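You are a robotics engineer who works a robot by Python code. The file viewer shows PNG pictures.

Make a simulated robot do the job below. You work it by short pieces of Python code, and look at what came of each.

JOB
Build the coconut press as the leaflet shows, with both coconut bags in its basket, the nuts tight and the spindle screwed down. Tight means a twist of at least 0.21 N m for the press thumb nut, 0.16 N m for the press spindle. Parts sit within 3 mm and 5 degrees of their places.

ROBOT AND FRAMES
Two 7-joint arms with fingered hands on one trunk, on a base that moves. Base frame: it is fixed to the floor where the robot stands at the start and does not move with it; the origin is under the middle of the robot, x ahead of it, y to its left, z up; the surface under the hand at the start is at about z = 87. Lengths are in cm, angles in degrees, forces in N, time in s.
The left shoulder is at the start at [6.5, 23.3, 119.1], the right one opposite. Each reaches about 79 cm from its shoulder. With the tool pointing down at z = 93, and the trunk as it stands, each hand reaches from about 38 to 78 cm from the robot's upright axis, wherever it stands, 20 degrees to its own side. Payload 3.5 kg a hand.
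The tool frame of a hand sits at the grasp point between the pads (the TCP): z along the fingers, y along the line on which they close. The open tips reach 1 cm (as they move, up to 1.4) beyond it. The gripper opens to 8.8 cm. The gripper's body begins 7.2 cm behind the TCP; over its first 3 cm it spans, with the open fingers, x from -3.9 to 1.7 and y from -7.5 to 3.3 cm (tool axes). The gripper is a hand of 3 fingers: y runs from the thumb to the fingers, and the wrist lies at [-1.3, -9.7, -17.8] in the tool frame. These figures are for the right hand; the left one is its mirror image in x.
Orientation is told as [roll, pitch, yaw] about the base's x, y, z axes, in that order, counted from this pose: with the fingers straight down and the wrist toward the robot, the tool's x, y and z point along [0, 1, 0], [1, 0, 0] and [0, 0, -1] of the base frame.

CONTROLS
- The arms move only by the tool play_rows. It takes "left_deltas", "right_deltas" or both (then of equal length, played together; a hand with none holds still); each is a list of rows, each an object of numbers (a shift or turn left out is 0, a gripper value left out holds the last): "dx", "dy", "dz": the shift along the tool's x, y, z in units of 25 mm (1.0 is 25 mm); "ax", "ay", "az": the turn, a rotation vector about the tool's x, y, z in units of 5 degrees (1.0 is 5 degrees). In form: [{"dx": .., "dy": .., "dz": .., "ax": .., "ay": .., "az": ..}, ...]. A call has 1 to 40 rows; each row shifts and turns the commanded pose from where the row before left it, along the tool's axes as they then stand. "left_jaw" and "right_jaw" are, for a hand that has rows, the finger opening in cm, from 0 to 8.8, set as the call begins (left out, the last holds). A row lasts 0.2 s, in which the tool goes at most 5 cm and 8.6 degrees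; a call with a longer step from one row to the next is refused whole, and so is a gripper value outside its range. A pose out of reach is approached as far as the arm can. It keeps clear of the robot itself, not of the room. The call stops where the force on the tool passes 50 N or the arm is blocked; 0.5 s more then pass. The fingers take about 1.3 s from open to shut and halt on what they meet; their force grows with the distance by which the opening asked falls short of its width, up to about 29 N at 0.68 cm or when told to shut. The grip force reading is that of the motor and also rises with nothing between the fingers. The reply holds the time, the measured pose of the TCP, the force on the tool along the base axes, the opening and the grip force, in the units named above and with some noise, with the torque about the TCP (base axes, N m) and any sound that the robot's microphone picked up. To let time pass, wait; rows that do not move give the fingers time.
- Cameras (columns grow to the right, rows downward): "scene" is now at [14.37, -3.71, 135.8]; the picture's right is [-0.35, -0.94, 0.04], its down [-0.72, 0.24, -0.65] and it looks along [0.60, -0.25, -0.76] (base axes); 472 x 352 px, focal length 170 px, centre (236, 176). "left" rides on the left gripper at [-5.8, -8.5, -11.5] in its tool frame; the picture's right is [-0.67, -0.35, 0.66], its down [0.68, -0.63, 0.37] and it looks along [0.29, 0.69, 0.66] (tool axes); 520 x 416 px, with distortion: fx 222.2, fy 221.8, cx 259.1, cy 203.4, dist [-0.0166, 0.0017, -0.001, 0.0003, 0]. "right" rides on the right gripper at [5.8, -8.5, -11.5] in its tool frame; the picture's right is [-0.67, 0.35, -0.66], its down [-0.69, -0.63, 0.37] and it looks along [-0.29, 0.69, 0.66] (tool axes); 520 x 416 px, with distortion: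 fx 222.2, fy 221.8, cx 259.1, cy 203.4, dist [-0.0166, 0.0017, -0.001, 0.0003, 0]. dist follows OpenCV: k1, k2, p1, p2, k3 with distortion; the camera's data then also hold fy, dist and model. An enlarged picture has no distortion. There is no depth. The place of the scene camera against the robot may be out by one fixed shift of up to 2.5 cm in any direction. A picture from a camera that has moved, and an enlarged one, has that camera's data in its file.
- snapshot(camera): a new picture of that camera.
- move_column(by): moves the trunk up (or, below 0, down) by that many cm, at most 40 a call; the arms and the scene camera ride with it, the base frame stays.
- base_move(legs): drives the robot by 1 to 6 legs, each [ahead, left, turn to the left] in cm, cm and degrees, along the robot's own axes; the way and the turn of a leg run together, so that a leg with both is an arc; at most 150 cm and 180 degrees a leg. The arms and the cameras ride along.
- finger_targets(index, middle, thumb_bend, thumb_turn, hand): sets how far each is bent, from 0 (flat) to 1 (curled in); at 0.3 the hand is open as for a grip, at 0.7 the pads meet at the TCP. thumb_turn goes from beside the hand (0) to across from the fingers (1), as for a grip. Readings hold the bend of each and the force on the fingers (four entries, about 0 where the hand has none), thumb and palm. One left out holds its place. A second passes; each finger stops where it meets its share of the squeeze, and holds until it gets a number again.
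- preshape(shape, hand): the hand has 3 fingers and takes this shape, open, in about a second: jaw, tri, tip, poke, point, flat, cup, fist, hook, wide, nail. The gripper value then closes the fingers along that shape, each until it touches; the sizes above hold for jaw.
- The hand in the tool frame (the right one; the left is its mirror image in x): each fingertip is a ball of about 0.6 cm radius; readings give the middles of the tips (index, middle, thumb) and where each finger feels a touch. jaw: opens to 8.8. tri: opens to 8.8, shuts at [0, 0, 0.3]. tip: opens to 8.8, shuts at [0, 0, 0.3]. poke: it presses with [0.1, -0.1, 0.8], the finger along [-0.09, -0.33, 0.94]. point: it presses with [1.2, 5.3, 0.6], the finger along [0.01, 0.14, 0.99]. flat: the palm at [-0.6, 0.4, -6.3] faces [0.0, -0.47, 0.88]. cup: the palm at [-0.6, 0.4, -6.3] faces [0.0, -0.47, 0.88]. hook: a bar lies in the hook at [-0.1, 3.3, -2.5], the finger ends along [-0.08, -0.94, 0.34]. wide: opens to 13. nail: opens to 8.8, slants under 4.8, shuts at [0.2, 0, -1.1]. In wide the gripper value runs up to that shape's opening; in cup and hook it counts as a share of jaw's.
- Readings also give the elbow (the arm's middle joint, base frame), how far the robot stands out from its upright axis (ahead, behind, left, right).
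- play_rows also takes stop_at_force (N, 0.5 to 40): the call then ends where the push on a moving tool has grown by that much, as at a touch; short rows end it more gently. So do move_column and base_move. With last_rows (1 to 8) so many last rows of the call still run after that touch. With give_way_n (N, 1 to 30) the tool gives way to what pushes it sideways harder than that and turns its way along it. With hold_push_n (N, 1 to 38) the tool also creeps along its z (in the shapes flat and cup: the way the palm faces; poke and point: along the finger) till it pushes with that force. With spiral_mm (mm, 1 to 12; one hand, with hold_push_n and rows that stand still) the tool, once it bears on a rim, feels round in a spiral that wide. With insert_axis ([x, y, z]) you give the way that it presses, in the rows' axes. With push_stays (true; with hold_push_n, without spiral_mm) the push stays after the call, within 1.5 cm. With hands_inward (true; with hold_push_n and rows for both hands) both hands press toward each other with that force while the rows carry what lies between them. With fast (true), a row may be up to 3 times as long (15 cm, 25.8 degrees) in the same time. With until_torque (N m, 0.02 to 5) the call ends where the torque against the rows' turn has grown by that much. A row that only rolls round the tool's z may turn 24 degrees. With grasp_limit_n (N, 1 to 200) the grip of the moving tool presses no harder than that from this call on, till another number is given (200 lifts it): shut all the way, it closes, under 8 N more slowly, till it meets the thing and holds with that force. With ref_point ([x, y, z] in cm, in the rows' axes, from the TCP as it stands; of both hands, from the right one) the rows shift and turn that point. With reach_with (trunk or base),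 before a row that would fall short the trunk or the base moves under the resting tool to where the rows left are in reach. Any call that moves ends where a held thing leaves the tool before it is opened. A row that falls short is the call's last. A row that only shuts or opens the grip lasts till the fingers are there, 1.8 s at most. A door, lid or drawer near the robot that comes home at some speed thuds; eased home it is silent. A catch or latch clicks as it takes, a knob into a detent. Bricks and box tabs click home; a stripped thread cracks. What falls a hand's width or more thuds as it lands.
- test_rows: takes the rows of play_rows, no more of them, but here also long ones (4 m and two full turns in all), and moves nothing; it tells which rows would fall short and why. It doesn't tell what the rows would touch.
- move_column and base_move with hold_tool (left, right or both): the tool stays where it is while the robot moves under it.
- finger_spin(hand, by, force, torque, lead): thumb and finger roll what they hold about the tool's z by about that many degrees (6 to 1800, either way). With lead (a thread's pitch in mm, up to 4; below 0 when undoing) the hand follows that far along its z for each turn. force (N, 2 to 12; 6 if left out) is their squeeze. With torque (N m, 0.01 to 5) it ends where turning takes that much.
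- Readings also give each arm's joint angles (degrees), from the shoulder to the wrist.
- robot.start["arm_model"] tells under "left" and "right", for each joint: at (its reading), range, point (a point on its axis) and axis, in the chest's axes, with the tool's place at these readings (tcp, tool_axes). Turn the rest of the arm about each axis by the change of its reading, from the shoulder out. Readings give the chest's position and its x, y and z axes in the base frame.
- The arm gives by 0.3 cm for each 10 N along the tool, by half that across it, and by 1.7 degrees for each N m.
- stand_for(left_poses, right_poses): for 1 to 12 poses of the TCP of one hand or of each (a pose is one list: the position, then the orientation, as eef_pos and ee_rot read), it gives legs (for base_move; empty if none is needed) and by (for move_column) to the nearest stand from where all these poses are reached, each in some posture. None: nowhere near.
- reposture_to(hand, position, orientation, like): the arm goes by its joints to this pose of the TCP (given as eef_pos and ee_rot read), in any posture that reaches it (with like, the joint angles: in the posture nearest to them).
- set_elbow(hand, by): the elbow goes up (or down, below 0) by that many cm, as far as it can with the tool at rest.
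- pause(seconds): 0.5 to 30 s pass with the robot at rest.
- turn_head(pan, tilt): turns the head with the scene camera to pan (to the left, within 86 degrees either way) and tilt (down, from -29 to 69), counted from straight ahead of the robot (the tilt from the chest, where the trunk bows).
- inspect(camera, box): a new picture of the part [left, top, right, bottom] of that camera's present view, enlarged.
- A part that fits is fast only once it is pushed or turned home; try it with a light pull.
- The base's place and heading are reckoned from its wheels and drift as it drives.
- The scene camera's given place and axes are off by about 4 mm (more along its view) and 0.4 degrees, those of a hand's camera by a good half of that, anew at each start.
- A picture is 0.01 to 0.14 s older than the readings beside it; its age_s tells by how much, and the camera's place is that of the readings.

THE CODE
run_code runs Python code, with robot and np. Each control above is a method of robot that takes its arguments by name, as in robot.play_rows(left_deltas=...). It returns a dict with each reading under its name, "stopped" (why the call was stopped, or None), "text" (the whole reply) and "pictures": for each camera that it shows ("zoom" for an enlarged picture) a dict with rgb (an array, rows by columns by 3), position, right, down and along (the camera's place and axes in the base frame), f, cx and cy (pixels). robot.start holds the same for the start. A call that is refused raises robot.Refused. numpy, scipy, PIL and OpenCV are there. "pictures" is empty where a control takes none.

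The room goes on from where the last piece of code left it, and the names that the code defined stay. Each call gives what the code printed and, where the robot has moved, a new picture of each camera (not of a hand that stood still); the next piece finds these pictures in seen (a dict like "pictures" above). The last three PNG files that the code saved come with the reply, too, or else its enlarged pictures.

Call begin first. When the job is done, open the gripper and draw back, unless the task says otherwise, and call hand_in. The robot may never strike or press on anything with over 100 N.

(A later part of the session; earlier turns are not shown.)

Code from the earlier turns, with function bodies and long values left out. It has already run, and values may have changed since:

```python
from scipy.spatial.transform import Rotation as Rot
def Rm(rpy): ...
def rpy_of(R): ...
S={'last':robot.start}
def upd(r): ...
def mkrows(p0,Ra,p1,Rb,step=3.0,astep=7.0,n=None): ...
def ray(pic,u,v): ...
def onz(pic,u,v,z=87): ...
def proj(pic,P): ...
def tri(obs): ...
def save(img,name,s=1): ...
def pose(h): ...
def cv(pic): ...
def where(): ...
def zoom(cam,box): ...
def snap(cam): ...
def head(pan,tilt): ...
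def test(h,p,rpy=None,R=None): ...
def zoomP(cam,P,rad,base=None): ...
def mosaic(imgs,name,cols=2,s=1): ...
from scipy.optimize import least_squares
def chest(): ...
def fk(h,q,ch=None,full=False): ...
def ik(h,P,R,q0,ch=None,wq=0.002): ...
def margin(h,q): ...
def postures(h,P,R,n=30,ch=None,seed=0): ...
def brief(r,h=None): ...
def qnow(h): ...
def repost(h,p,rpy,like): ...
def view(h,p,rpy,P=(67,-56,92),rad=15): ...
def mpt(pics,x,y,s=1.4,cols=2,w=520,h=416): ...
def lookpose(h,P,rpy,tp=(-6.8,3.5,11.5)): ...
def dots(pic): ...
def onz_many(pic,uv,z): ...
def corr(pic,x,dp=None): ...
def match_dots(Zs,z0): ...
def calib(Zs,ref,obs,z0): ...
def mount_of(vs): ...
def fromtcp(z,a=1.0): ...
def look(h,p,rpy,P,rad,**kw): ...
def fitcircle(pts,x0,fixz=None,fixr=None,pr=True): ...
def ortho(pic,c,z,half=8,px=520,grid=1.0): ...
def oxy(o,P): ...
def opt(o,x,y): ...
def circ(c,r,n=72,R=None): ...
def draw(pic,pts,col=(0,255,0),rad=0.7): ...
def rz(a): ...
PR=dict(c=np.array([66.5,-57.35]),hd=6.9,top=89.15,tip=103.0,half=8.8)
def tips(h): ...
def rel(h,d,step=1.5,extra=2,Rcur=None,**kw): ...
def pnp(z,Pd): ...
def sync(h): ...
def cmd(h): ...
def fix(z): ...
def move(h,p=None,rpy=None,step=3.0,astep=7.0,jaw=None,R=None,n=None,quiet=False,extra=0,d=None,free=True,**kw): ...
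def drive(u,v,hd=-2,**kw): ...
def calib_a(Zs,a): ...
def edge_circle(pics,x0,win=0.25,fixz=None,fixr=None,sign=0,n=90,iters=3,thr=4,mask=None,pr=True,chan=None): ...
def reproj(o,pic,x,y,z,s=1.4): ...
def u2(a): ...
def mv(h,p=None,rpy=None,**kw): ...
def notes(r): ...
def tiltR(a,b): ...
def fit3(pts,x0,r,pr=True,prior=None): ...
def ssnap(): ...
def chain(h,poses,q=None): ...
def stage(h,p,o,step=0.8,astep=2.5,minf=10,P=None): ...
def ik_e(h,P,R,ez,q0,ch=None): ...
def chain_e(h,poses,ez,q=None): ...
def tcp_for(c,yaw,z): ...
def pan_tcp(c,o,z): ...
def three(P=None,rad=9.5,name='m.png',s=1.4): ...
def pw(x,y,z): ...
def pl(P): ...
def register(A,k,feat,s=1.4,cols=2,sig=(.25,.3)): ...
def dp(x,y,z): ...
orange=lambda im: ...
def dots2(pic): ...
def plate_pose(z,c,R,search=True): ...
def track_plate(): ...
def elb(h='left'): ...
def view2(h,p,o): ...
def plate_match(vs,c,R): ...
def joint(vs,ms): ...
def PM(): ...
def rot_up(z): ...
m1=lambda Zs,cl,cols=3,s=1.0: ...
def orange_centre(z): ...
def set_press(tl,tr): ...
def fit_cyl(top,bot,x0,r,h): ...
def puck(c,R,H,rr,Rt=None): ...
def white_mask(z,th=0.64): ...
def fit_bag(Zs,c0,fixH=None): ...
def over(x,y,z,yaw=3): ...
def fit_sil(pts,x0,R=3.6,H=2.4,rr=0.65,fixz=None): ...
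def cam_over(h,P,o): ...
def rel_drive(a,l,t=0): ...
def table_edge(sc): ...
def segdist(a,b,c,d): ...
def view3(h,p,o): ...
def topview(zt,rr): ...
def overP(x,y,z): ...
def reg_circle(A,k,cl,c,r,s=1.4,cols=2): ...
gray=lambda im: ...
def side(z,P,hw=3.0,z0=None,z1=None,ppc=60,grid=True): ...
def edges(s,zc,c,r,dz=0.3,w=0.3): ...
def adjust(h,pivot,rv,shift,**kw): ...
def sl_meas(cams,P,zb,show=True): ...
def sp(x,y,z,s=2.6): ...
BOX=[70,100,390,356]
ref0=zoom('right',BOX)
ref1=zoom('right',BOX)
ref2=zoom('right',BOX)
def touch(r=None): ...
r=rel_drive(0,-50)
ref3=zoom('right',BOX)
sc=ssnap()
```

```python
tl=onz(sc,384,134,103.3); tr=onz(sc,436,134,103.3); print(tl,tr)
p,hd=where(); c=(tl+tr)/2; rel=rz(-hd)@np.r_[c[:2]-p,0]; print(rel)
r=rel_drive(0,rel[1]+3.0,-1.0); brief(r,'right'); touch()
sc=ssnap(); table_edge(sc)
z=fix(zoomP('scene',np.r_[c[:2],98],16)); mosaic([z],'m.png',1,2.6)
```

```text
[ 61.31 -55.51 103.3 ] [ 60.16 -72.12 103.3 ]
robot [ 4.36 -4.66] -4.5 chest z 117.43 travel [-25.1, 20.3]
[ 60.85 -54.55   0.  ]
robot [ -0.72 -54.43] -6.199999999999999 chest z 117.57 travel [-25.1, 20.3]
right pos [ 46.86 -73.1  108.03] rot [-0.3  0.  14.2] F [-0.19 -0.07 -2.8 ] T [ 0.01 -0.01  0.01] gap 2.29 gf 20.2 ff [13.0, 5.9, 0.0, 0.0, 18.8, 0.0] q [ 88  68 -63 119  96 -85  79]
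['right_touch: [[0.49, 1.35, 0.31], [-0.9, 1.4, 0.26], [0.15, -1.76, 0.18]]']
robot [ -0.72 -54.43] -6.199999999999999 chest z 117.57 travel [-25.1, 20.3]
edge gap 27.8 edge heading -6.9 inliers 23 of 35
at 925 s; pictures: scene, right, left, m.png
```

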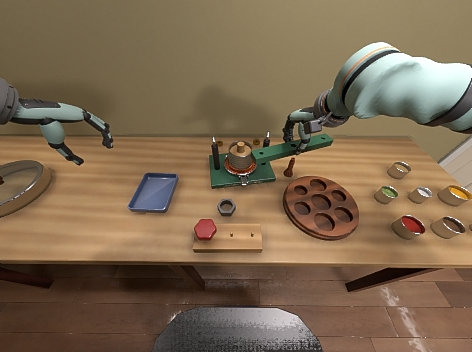

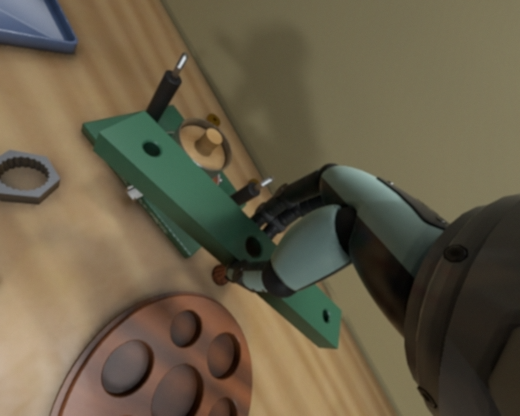

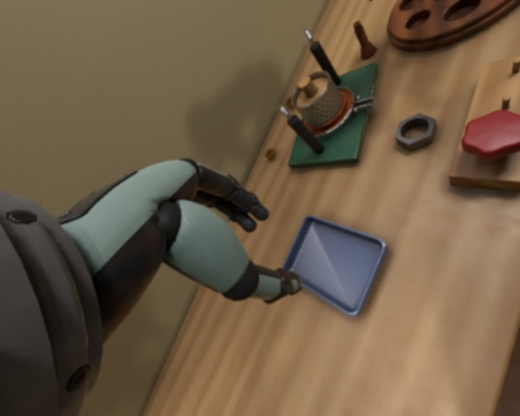

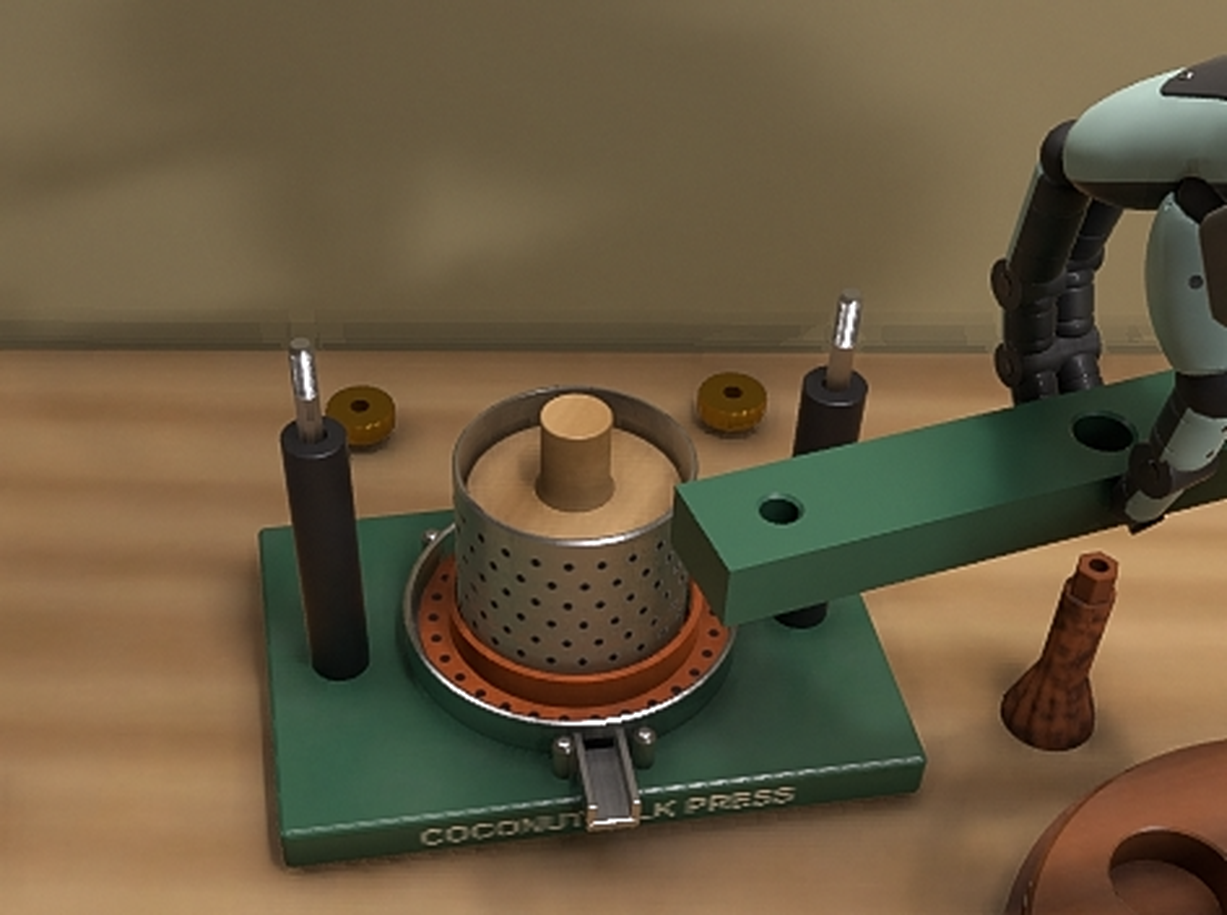

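```python
def s1(z,x,y,s=2.6): return (z,(x+.5)/s-.5,(y+.5)/s-.5)
tl=onz(*s1(z,302,344),z=103.3); tr=onz(*s1(z,849,296),z=103.3); set_press([tl],[tr])
r=rel_drive(5,0); sc=ssnap(); table_edge(sc)
chain('left',[([50,-34,111],[0,0,-45]),(pw(-2,21,108),[0,0,-62])])
mv('left',[50,-34,111],[0,0,-45]); mv('left',pw(-2,21,108),[0,0,-62],extra=2); elb('left')
A=three(pw(0,0,101),12)
```

```text
press [ 59.54 -62.04] 2.68 half 8.747
robot [  4.64 -54.67] -6.100000000000001 chest z 117.47 travel [-25.1, 20.3]
robot [  4.64 -54.67] -6.100000000000001 chest z 117.47 travel [-25.1, 20.3]
edge gap 22.4 edge heading -6.8 inliers 24 of 35
[ 50 -34 111] [0, 0, -45] [  45.   55.    5.  123.  127. -132.   60.] 0.0 21 elb [ 33. -11. 107.] wr [ 44. -26. 129.]
[ 56.56 -41.15 108.  ] [0, 0, -62] [  54.   36.   -2.  104.  119. -136.   40.] 0.0 28 elb [ 38. -21. 104.] wr [ 53. -32. 126.]
elbow [ 37.49 -20.72 104.2 ] [  54.   36.   -2.  105.  119. -137.   40.]
at 931 s; pictures: scene, right, left, m.png
```

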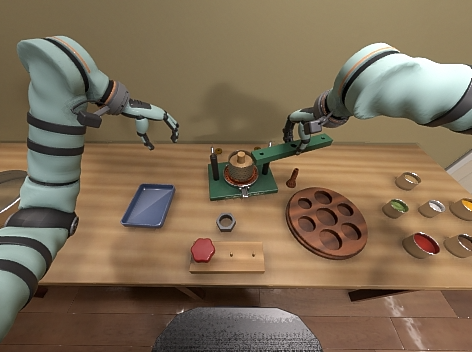

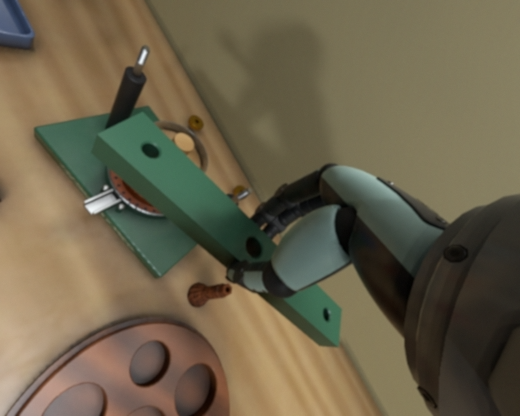

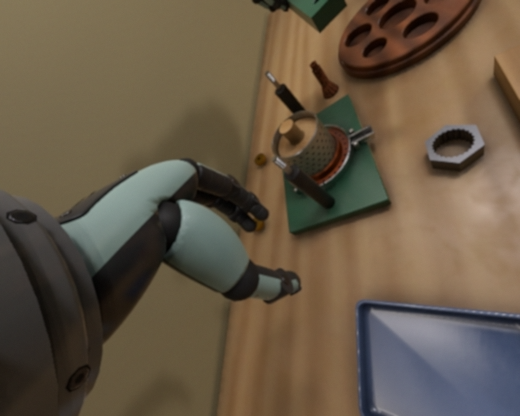

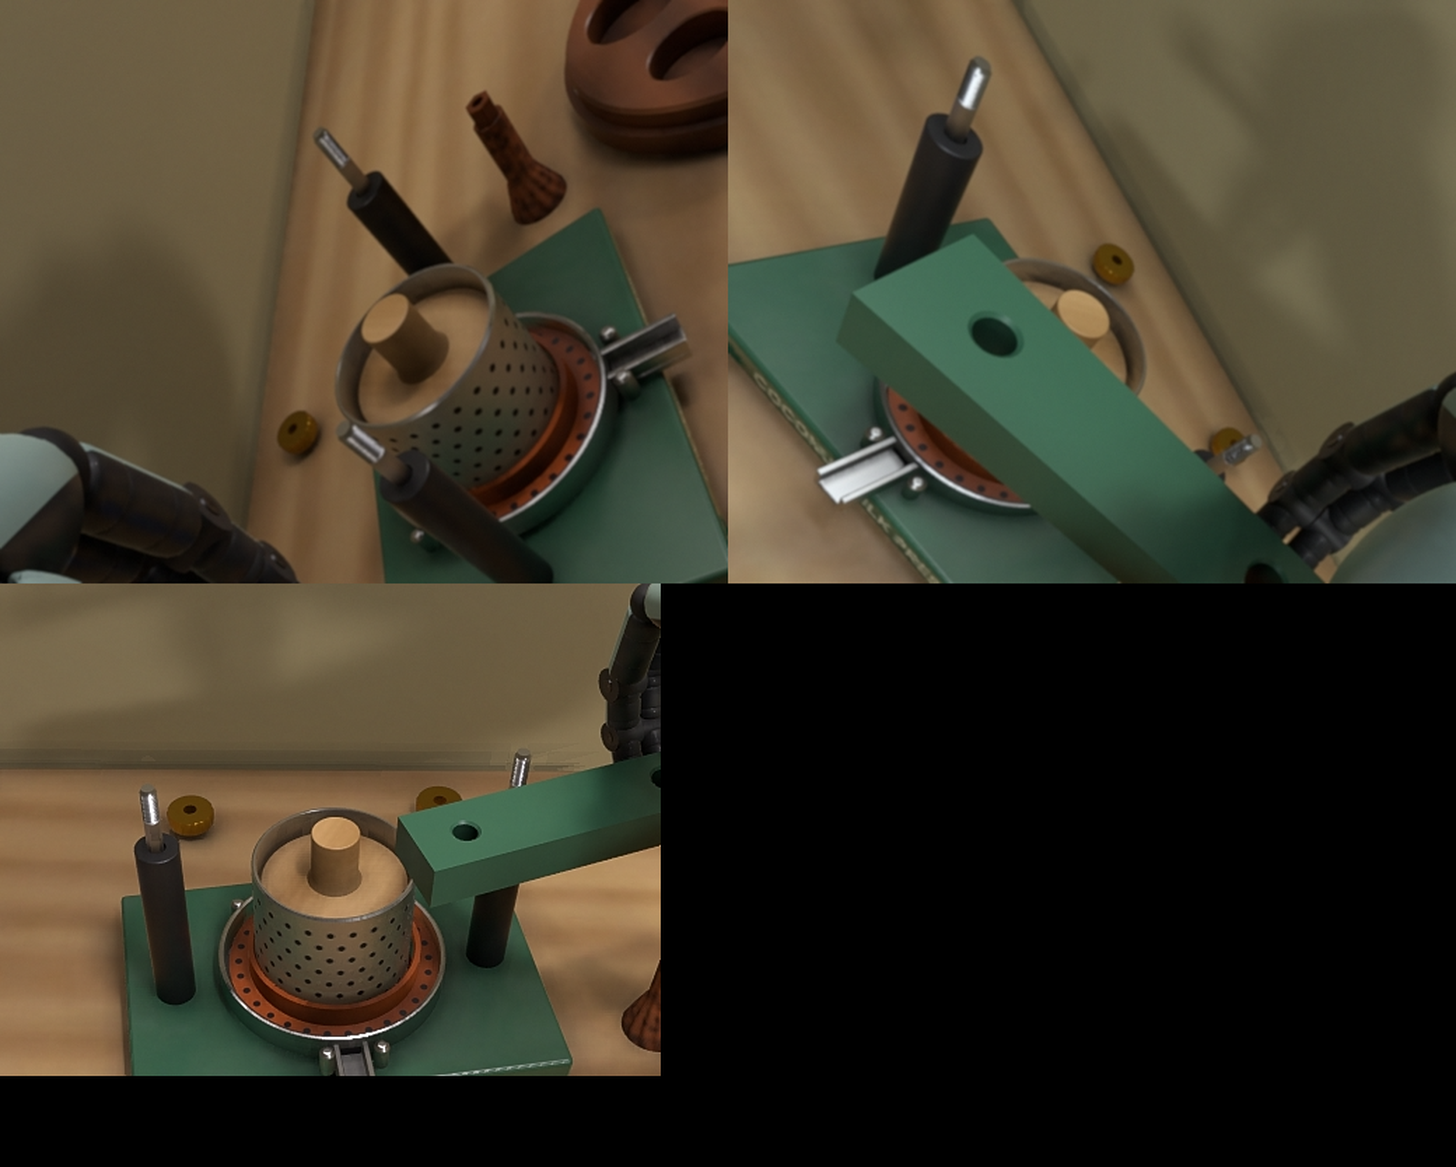

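```python
TL=[mpt(A,*q) for q in ((344,429),(981,63),(148,790))]; TR=[mpt(A,*q) for q in ((320,133),(1253,441),(523,752))]
for T in (TL,TR): print(tri(T),[onz(*t,z=103.3) for t in T])
set_press([onz(*t,z=103.3) for t in TL[:2]],[onz(*t,z=103.3) for t in TR[:2]])
chain('right',[(pw(-3,-4,108),[0,0,8]),(pw(0,0,106),[0,0,PR['hd']]),(pw(0,0,101),[0,0,PR['hd']])])
mv('right',pw(-3,-4,108),[0,0,8],step=1.0,astep=2)
r=move('right',pw(0.2,0.1,106.3),[0,0,PR['hd']],step=0.7,astep=1.5,extra=3); touch()
A=three(pw(0,0,103),12)
```

```text
(array([ 59.24, -53.17, 103.25]), [0.05, 0.2, 0.22]) [array([ 59.23, -53.06, 103.3 ]), array([ 59.43, -52.98, 103.3 ]), array([ 58.87, -53.3 , 103.3 ])]
(array([ 60.01, -70.73, 103.28]), [0.06, 0.17, 0.18]) [array([ 59.95, -70.55, 103.3 ]), array([ 60.15, -70.6 , 103.3 ]), array([ 59.9 , -70.88, 103.3 ])]
press [ 59.69 -61.8 ] 2.36 half 8.785
[ 56.86 -65.92 108.  ] [0, 0, 8] [ 95.  50. -69. 104.  93. -90.  90.] 0.0 40 elb [ 34. -94. 124.] wr [ 47. -69. 126.]
[ 59.69 -61.8  106.  ] [0, 0, np.float64(2.3572000803592346)] [ 97.  40. -72.  94.  90. -92.  97.] 0.0 50 elb [ 37. -89. 123.] wr [ 50. -63. 124.]
[ 59.69 -61.8  101.  ] [0, 0, np.float64(2.3572000803592346)] [ 92.  38. -74.  94.  82. -88.  98.] 0.0 50 elb [ 37. -89. 120.] wr [ 50. -63. 119.]
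right pos [ 59.82 -61.68 106.25] rot [ 0.1 -0.1  2.2] F [-0.46 -0.49 -4.  ] T [-0.01 -0.05 -0.01] gap 2.28 gf 20.4 ff [12.6, 6.6, 0.0, 0.0, 19.2, 0.0] q [ 98  40 -72  94  90 -93  98]
['right_touch: [[0.5, 1.37, 0.34], [-0.94, 1.42, 0.25], [0.0, -1.77, 0.19]]']
at 935 s; pictures: scene, right, m.png
```

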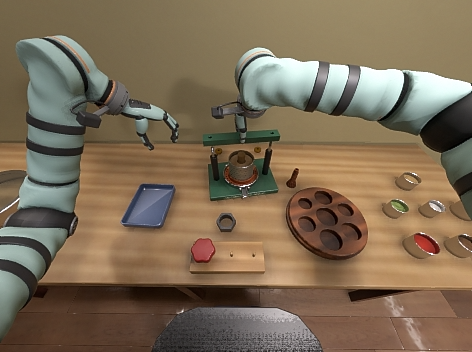

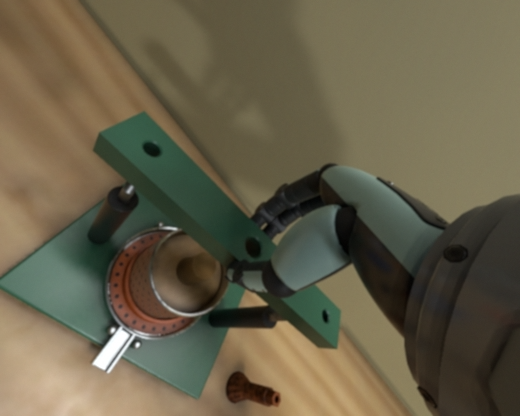

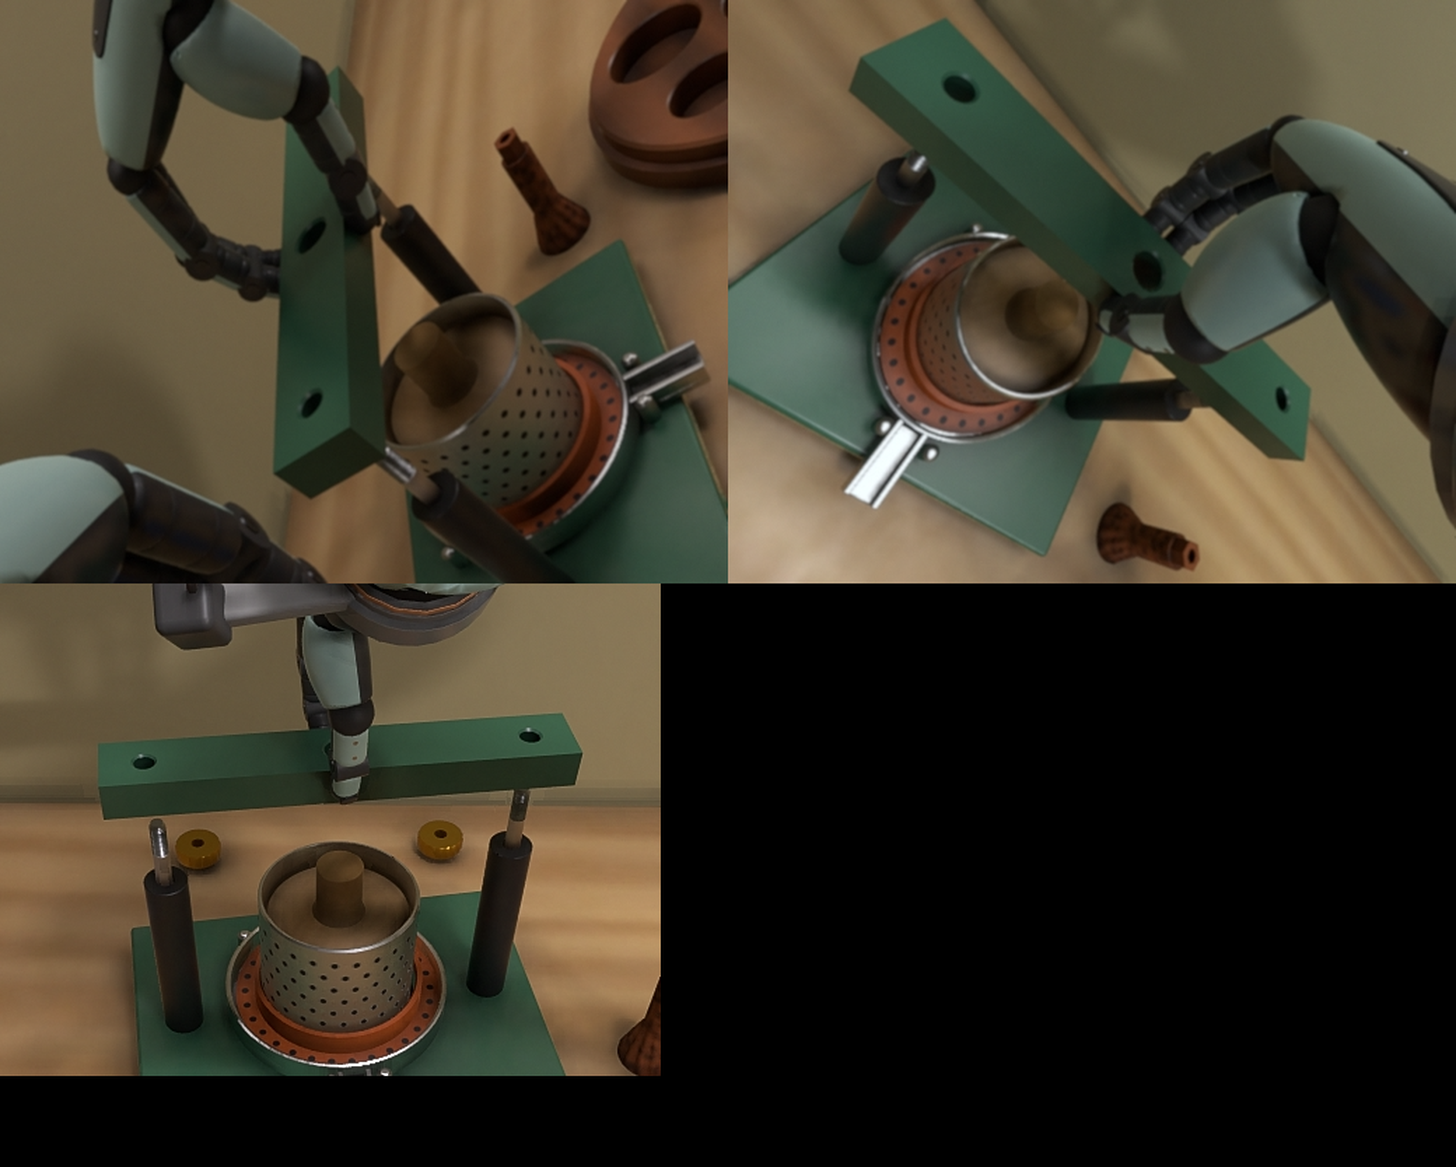

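```python
def ends(zc=104,rad=4.5,s=1.25):
    Z=[]
    for y in (8.82,-8.82):
        for c in ('left','right','scene'): Z.append(fix(zoomP(c,pw(0,y,zc),rad)))
    mosaic(Z,'m.png',3,s); return Z
Z=ends(103.8,4.6)
```

```text
at 935 s; pictures: m.png
```

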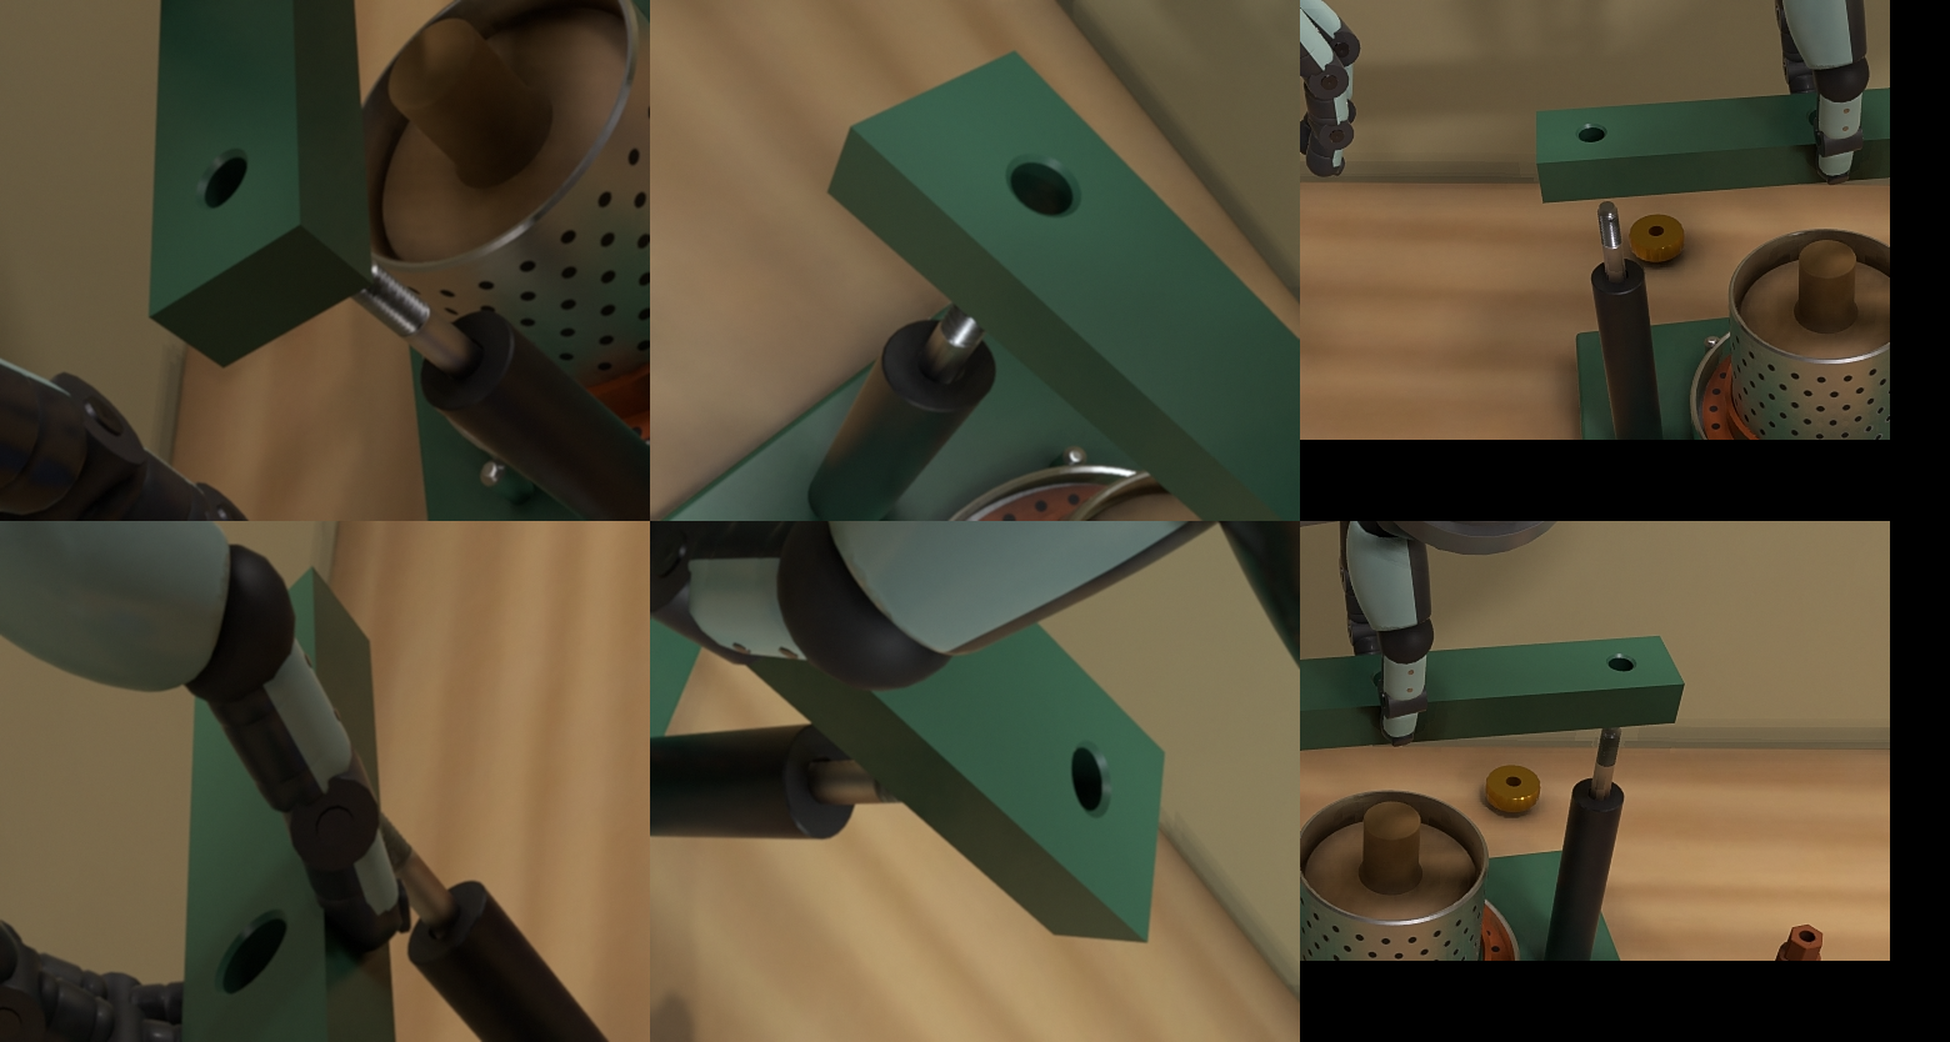

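```python
def bmodel(n,g):
    L,w,t=g
    if n=='hL': return [0,8.81,0]
    if n=='hR': return [0,-8.81,0]
    if n=='hC': return [0,0,0]
    return [-w if n[1]=='f' else w, L if n[2]=='l' else -L, 0 if n[0]=='t' else -t]
def fit_beam(Z,clicks,s=1.25,cols=3,z0=106.6,g0=(10.8,1.6,1.6)):
    Z=[dict(z) for z in Z]; cams=sorted(set(z['cam'] for z in Z))
    for c in cams:
        zs=[z for z in Z if z['cam']==c]
        C0=np.array([zs[0]['right'],zs[0]['down'],zs[0]['along']]).T; pm=np.mean([z['position'] for z in zs],0)
        B=[np.array([z['base']['right'],z['base']['down'],z['base']['along']]).T for z in zs]
        Cs=[np.array([z['right'],z['down'],z['along']]).T for z in zs]
        rv=np.array([Rot.from_matrix(C@C0.T).as_rotvec() for C in Cs])
        if np.degrees(abs(rv).max())<1.0:
            Cm=Rot.from_rotvec(rv.mean(0)).as_matrix()@C0
            for z in zs: z['right'],z['down'],z['along']=Cm.T; z['position']=pm
        else: print('axes differ',c,np.degrees(rv))
    obs=[(n,)+mpt(list(range(len(Z))),x,y,s=s,cols=cols) for n,x,y in clicks]
    Rp=rz(PR['hd'])
    def f(x):
        Rb=Rot.from_rotvec(np.radians(x[3:6])).as_matrix(); out=[]
        Zc=[corr(z,np.zeros(6),x[10+6*cams.index(z['cam']):16+6*cams.index(z['cam'])]) for z in Z]
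        for n,k,u,v in obs:
            z=Zc[k]; sg=0.03
            if n in('rL','rR'):
                y=8.81 if n=='rL' else -8.81; a,b=proj(z,np.array([pw(0,y,100),pw(0,y,103)])); d=(b-a)/np.linalg.norm(b-a); e=np.array([u,v])-a
                out.append([(e[0]*d[1]-e[1]*d[0])*((pw(0,y,102)-z['position'])@z['along'])/z['f']/sg]); continue
            if n in('sL','sR'): P=pw(0,8.81 if n=='sL' else -8.81,x[9]); sg=0.05
            elif n in('tL','tR'): P=pw(0,8.81 if n=='tL' else -8.81,103.3)
            else: P=pw(*(x[:3]+Rb@np.array(bmodel(n,x[6:9]))))
            out.append((proj(z,P)[0]-[u,v])*((P-z['position'])@z['along'])/z['f']/sg)
        for i,c in enumerate(cams): out.append(x[10+6*i:16+6*i]/np.array([.3,.3,.3,.25,.25,.25] if c=='scene' else [.15,.15,.15,.3,.3,.3]))
        out.append((x[6:9]-g0)/0.1); out.append([(x[9]-99.8)/0.2])
        return np.concatenate(out)
    s_=least_squares(f,np.r_[0,0,z0,0,0,0,g0,99.8,np.zeros(6*len(cams))],loss='soft_l1'); x=s_.x
    Rb=Rot.from_rotvec(np.radians(x[3:6])).as_matrix()
    print('centre',x[:3],'rot',x[3:6],'dims',x[6:9],'sleeve top',round(x[9],2),'rms',round(float(np.sqrt(np.mean(s_.fun**2))),2))
    for y in (8.81,-8.81): print(' lower mouth',x[:3]+Rb@[0,y,-x[8]]-[0,y,0])
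    for i,c in enumerate(cams): print(' ',c,x[10+6*i:16+6*i])
    return x
ck=[('hL',222,179),('tfl',301,225),('tbl',150,316),('bbl',224,367),('bfl',372,283),('sL',468,360),('rL',400,308),('rL',440,339),
('hL',1043,185),('tfl',851,126),('tbl',1016,51),('bfl',828,192),('sL',939,365),('rL',962,330),
('hL',1591,132),('tbl',1536,112),('tfl',1537,163),('bfl',1543,202),('tL',1607,207),('sL',1618,276),
('hC',251,951),('tfr',313,567),('bfr',370,641),('sR',447,922),
('hR',1091,779),('tbr',1165,753),('tfr',1147,942),('bfr',1054,935),('sR',820,782),('rR',860,781),
('hR',1621,662),('tbr',1660,636),('tfr',1684,684),('bfr',1675,722),('sR',1598,795),('rR',1610,750),('rR',1604,780)]
xb=fit_beam(Z,ck)
```

```text
centre [ -0.06   0.23 106.6 ] rot [ 0.83  0.16 -0.95] dims [10.79  1.59  1.77] sleeve top 99.69 rms 0.61
 lower mouth [  0.08   0.25 104.95]
 lower mouth [ -0.21   0.26 104.7 ]
  left [ 0.16  0.22  0.08 -0.08 -0.11 -0.33]
  right [-0.    0.16  0.02  0.01 -0.01 -0.25]
  scene [ 0.24  0.09 -0.05  0.33 -0.1   0.06]
at 935 s; pictures: none, as the robot has not moved
```

```python
r=adjust('right',pw(0,0.2,105.7),[-0.8,-0.15,0.95],[0.06,-0.23,-1.0],step=0.4,astep=0.5,extra=3)
Z=ends(103.3,4.6)
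```

```text
right pos [ 59.88 -61.78 105.4 ] rot [-0.6  0.   3.2] F [-0.63 -0.88 -3.4 ] T [0.02 0.01 0.01] gap 2.28 gf 20.0 ff [12.5, 6.6, 0.0, 0.1, 19.1, 0.0] q [ 96  39 -72  94  89 -92  96]
at 937 s; pictures: scene, right, m.png
```

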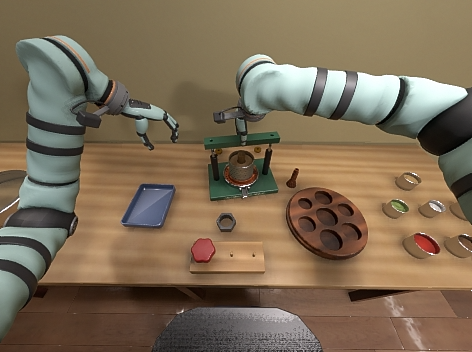

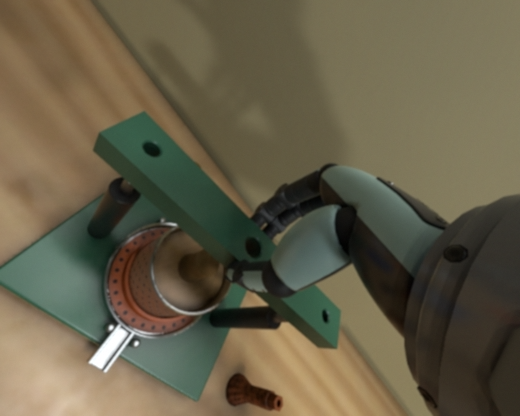

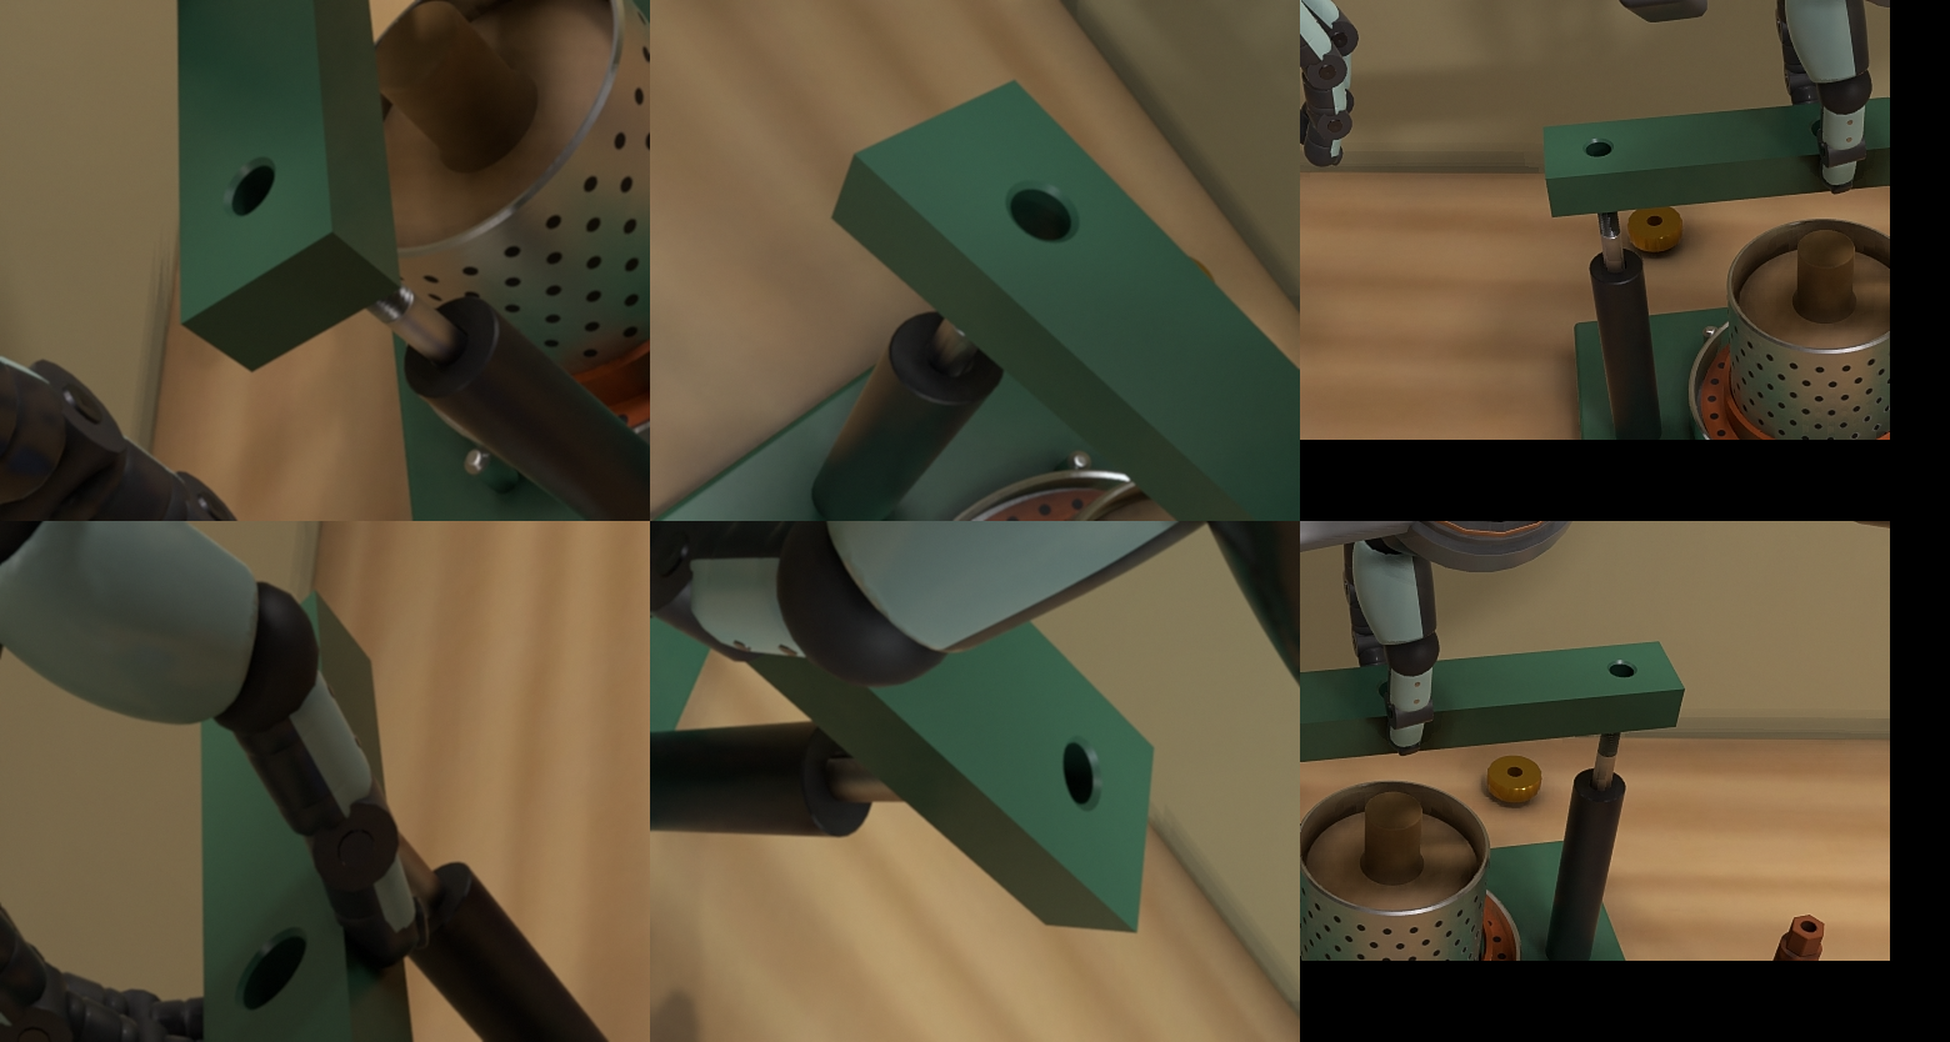

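```python
ck=[('hL',250,186),('tfl',332,232),('tbl',181,323),('bbl',253,372),('bfl',400,283),('sL',452,346),('rL',400,306),('rL',430,329),
('hL',1042,212),('tfl',854,155),('tbl',1016,80),('bfl',831,217),('sL',946,357),
('hL',1599,147),('tbl',1544,128),('tfl',1546,179),('bfl',1552,217),('sL',1616,266),('rL',1608,220),('rL',1612,250),
('hC',271,968),('tfr',316,592),('bfr',371,659),
('hR',1082,773),('tbr',1154,748),('tfr',1137,932),('bfr',1046,925),('sR',838,779),('rR',875,779),
('hR',1622,669),('tbr',1659,641),('tfr',1685,689),('bfr',1676,726),('sR',1600,785),('rR',1610,742),('rR',1605,770)]
xb=fit_beam(Z,ck,z0=105.6,g0=(10.8,1.6,1.75))
```

```text
centre [  0.05  -0.   105.64] rot [0.38 0.53 0.23] dims [10.81  1.6   1.76] sleeve top 99.77 rms 0.59
 lower mouth [ -0.     0.01 103.93]
 lower mouth [  0.07   0.01 103.82]
  left [ 0.06  0.19  0.05 -0.09 -0.44 -0.23]
  right [ 0.06  0.07 -0.03  0.03  0.12 -0.16]
  scene [ 0.25  0.11  0.01  0.31 -0.09 -0.01]
at 937 s; pictures: none, as the robot has not moved
```

```python
r=adjust('right',pw(0,0,104.8),[-0.2,-0.3,-0.1],[-0.03,0,-1.7],step=0.15,extra=2,stop_at_force=2.5); touch()
Z=ends(102.8,4.6)
```

```text
right pos [ 59.84 -61.95 103.54] rot [-1.3 -0.2  3.2] F [-0.52 -0.62 -3.9 ] T [-0.03  0.01  0.02] gap 2.28 gf 20.1 ff [12.6, 6.6, 0.1, 0.0, 19.2, 0.0] q [ 95  39 -73  94  86 -91  97]
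['right_touch: [[0.5, 1.46, 0.25], [-0.9, 1.46, 0.3], [0.05, -1.82, 0.19]]']
at 940 s; pictures: scene, right, m.png
```

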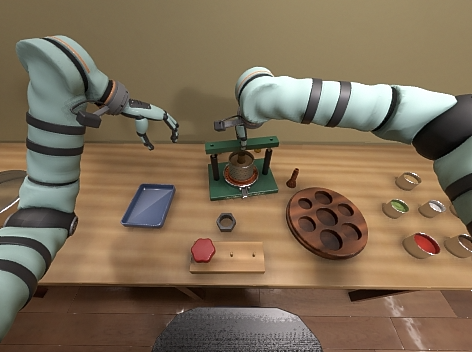

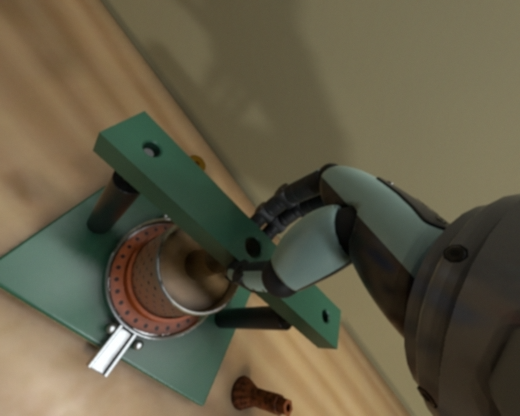

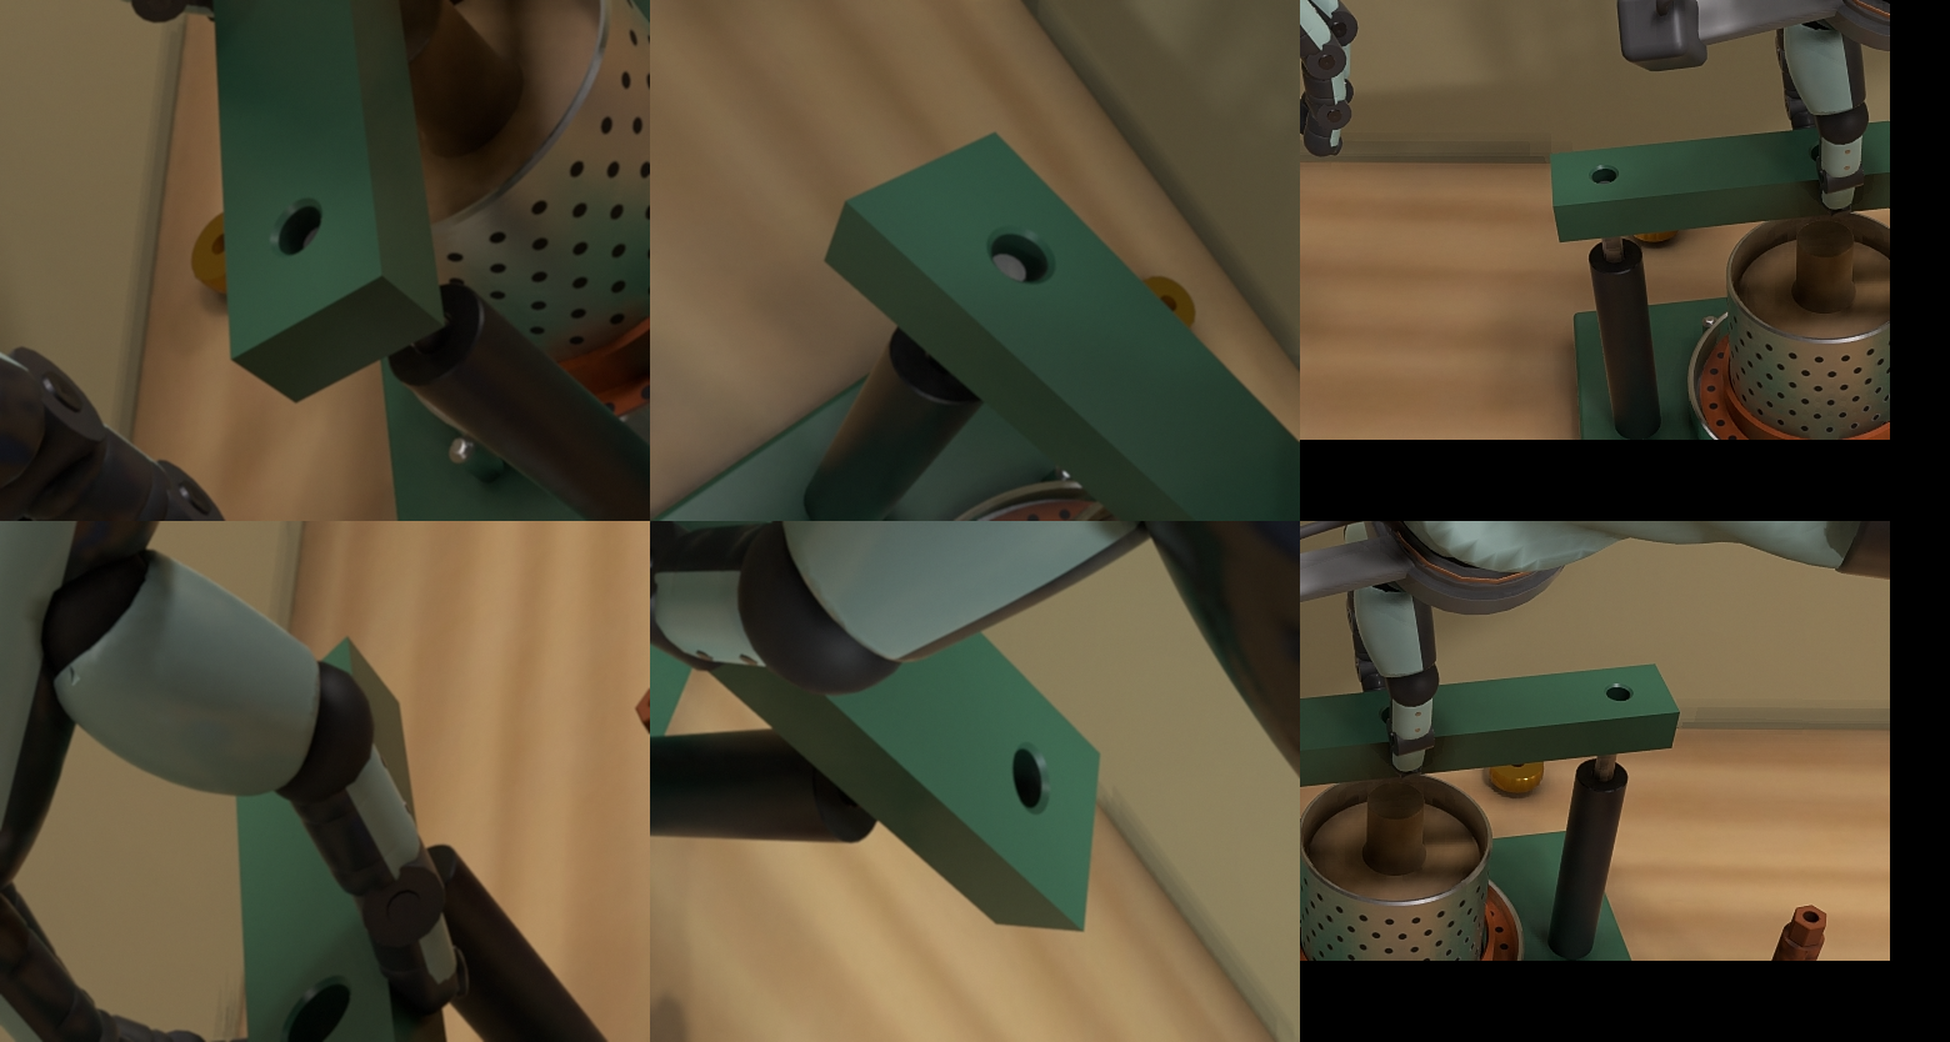

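```python
r=move('right',d=[0,0,-2.8],step=0.15,extra=2,stop_at_force=4.5,free=False); touch()
Z=ends(101.5,4.6)
```

```text
right pos [ 60.05 -61.86 101.25] rot [-1.2 -0.5  3.2] F [-1.09  1.19 -1.1 ] T [ 0.02 -0.02 -0.02] gap 2.42 gf 19.8 ff [12.5, 6.4, 0.1, 0.0, 20.0, 0.1] q [ 92  38 -74  94  83 -89  97]
STOPPED stopped in row 18 (right hand): the force on the tool changed by as much as was asked; the commanded pose now 
['right_touch: [[0.54, 1.45, 0.25], [-0.97, 1.35, 0.32], [0.02, -1.77, 0.15]]']
at 944 s; pictures: scene, right, m.png
```

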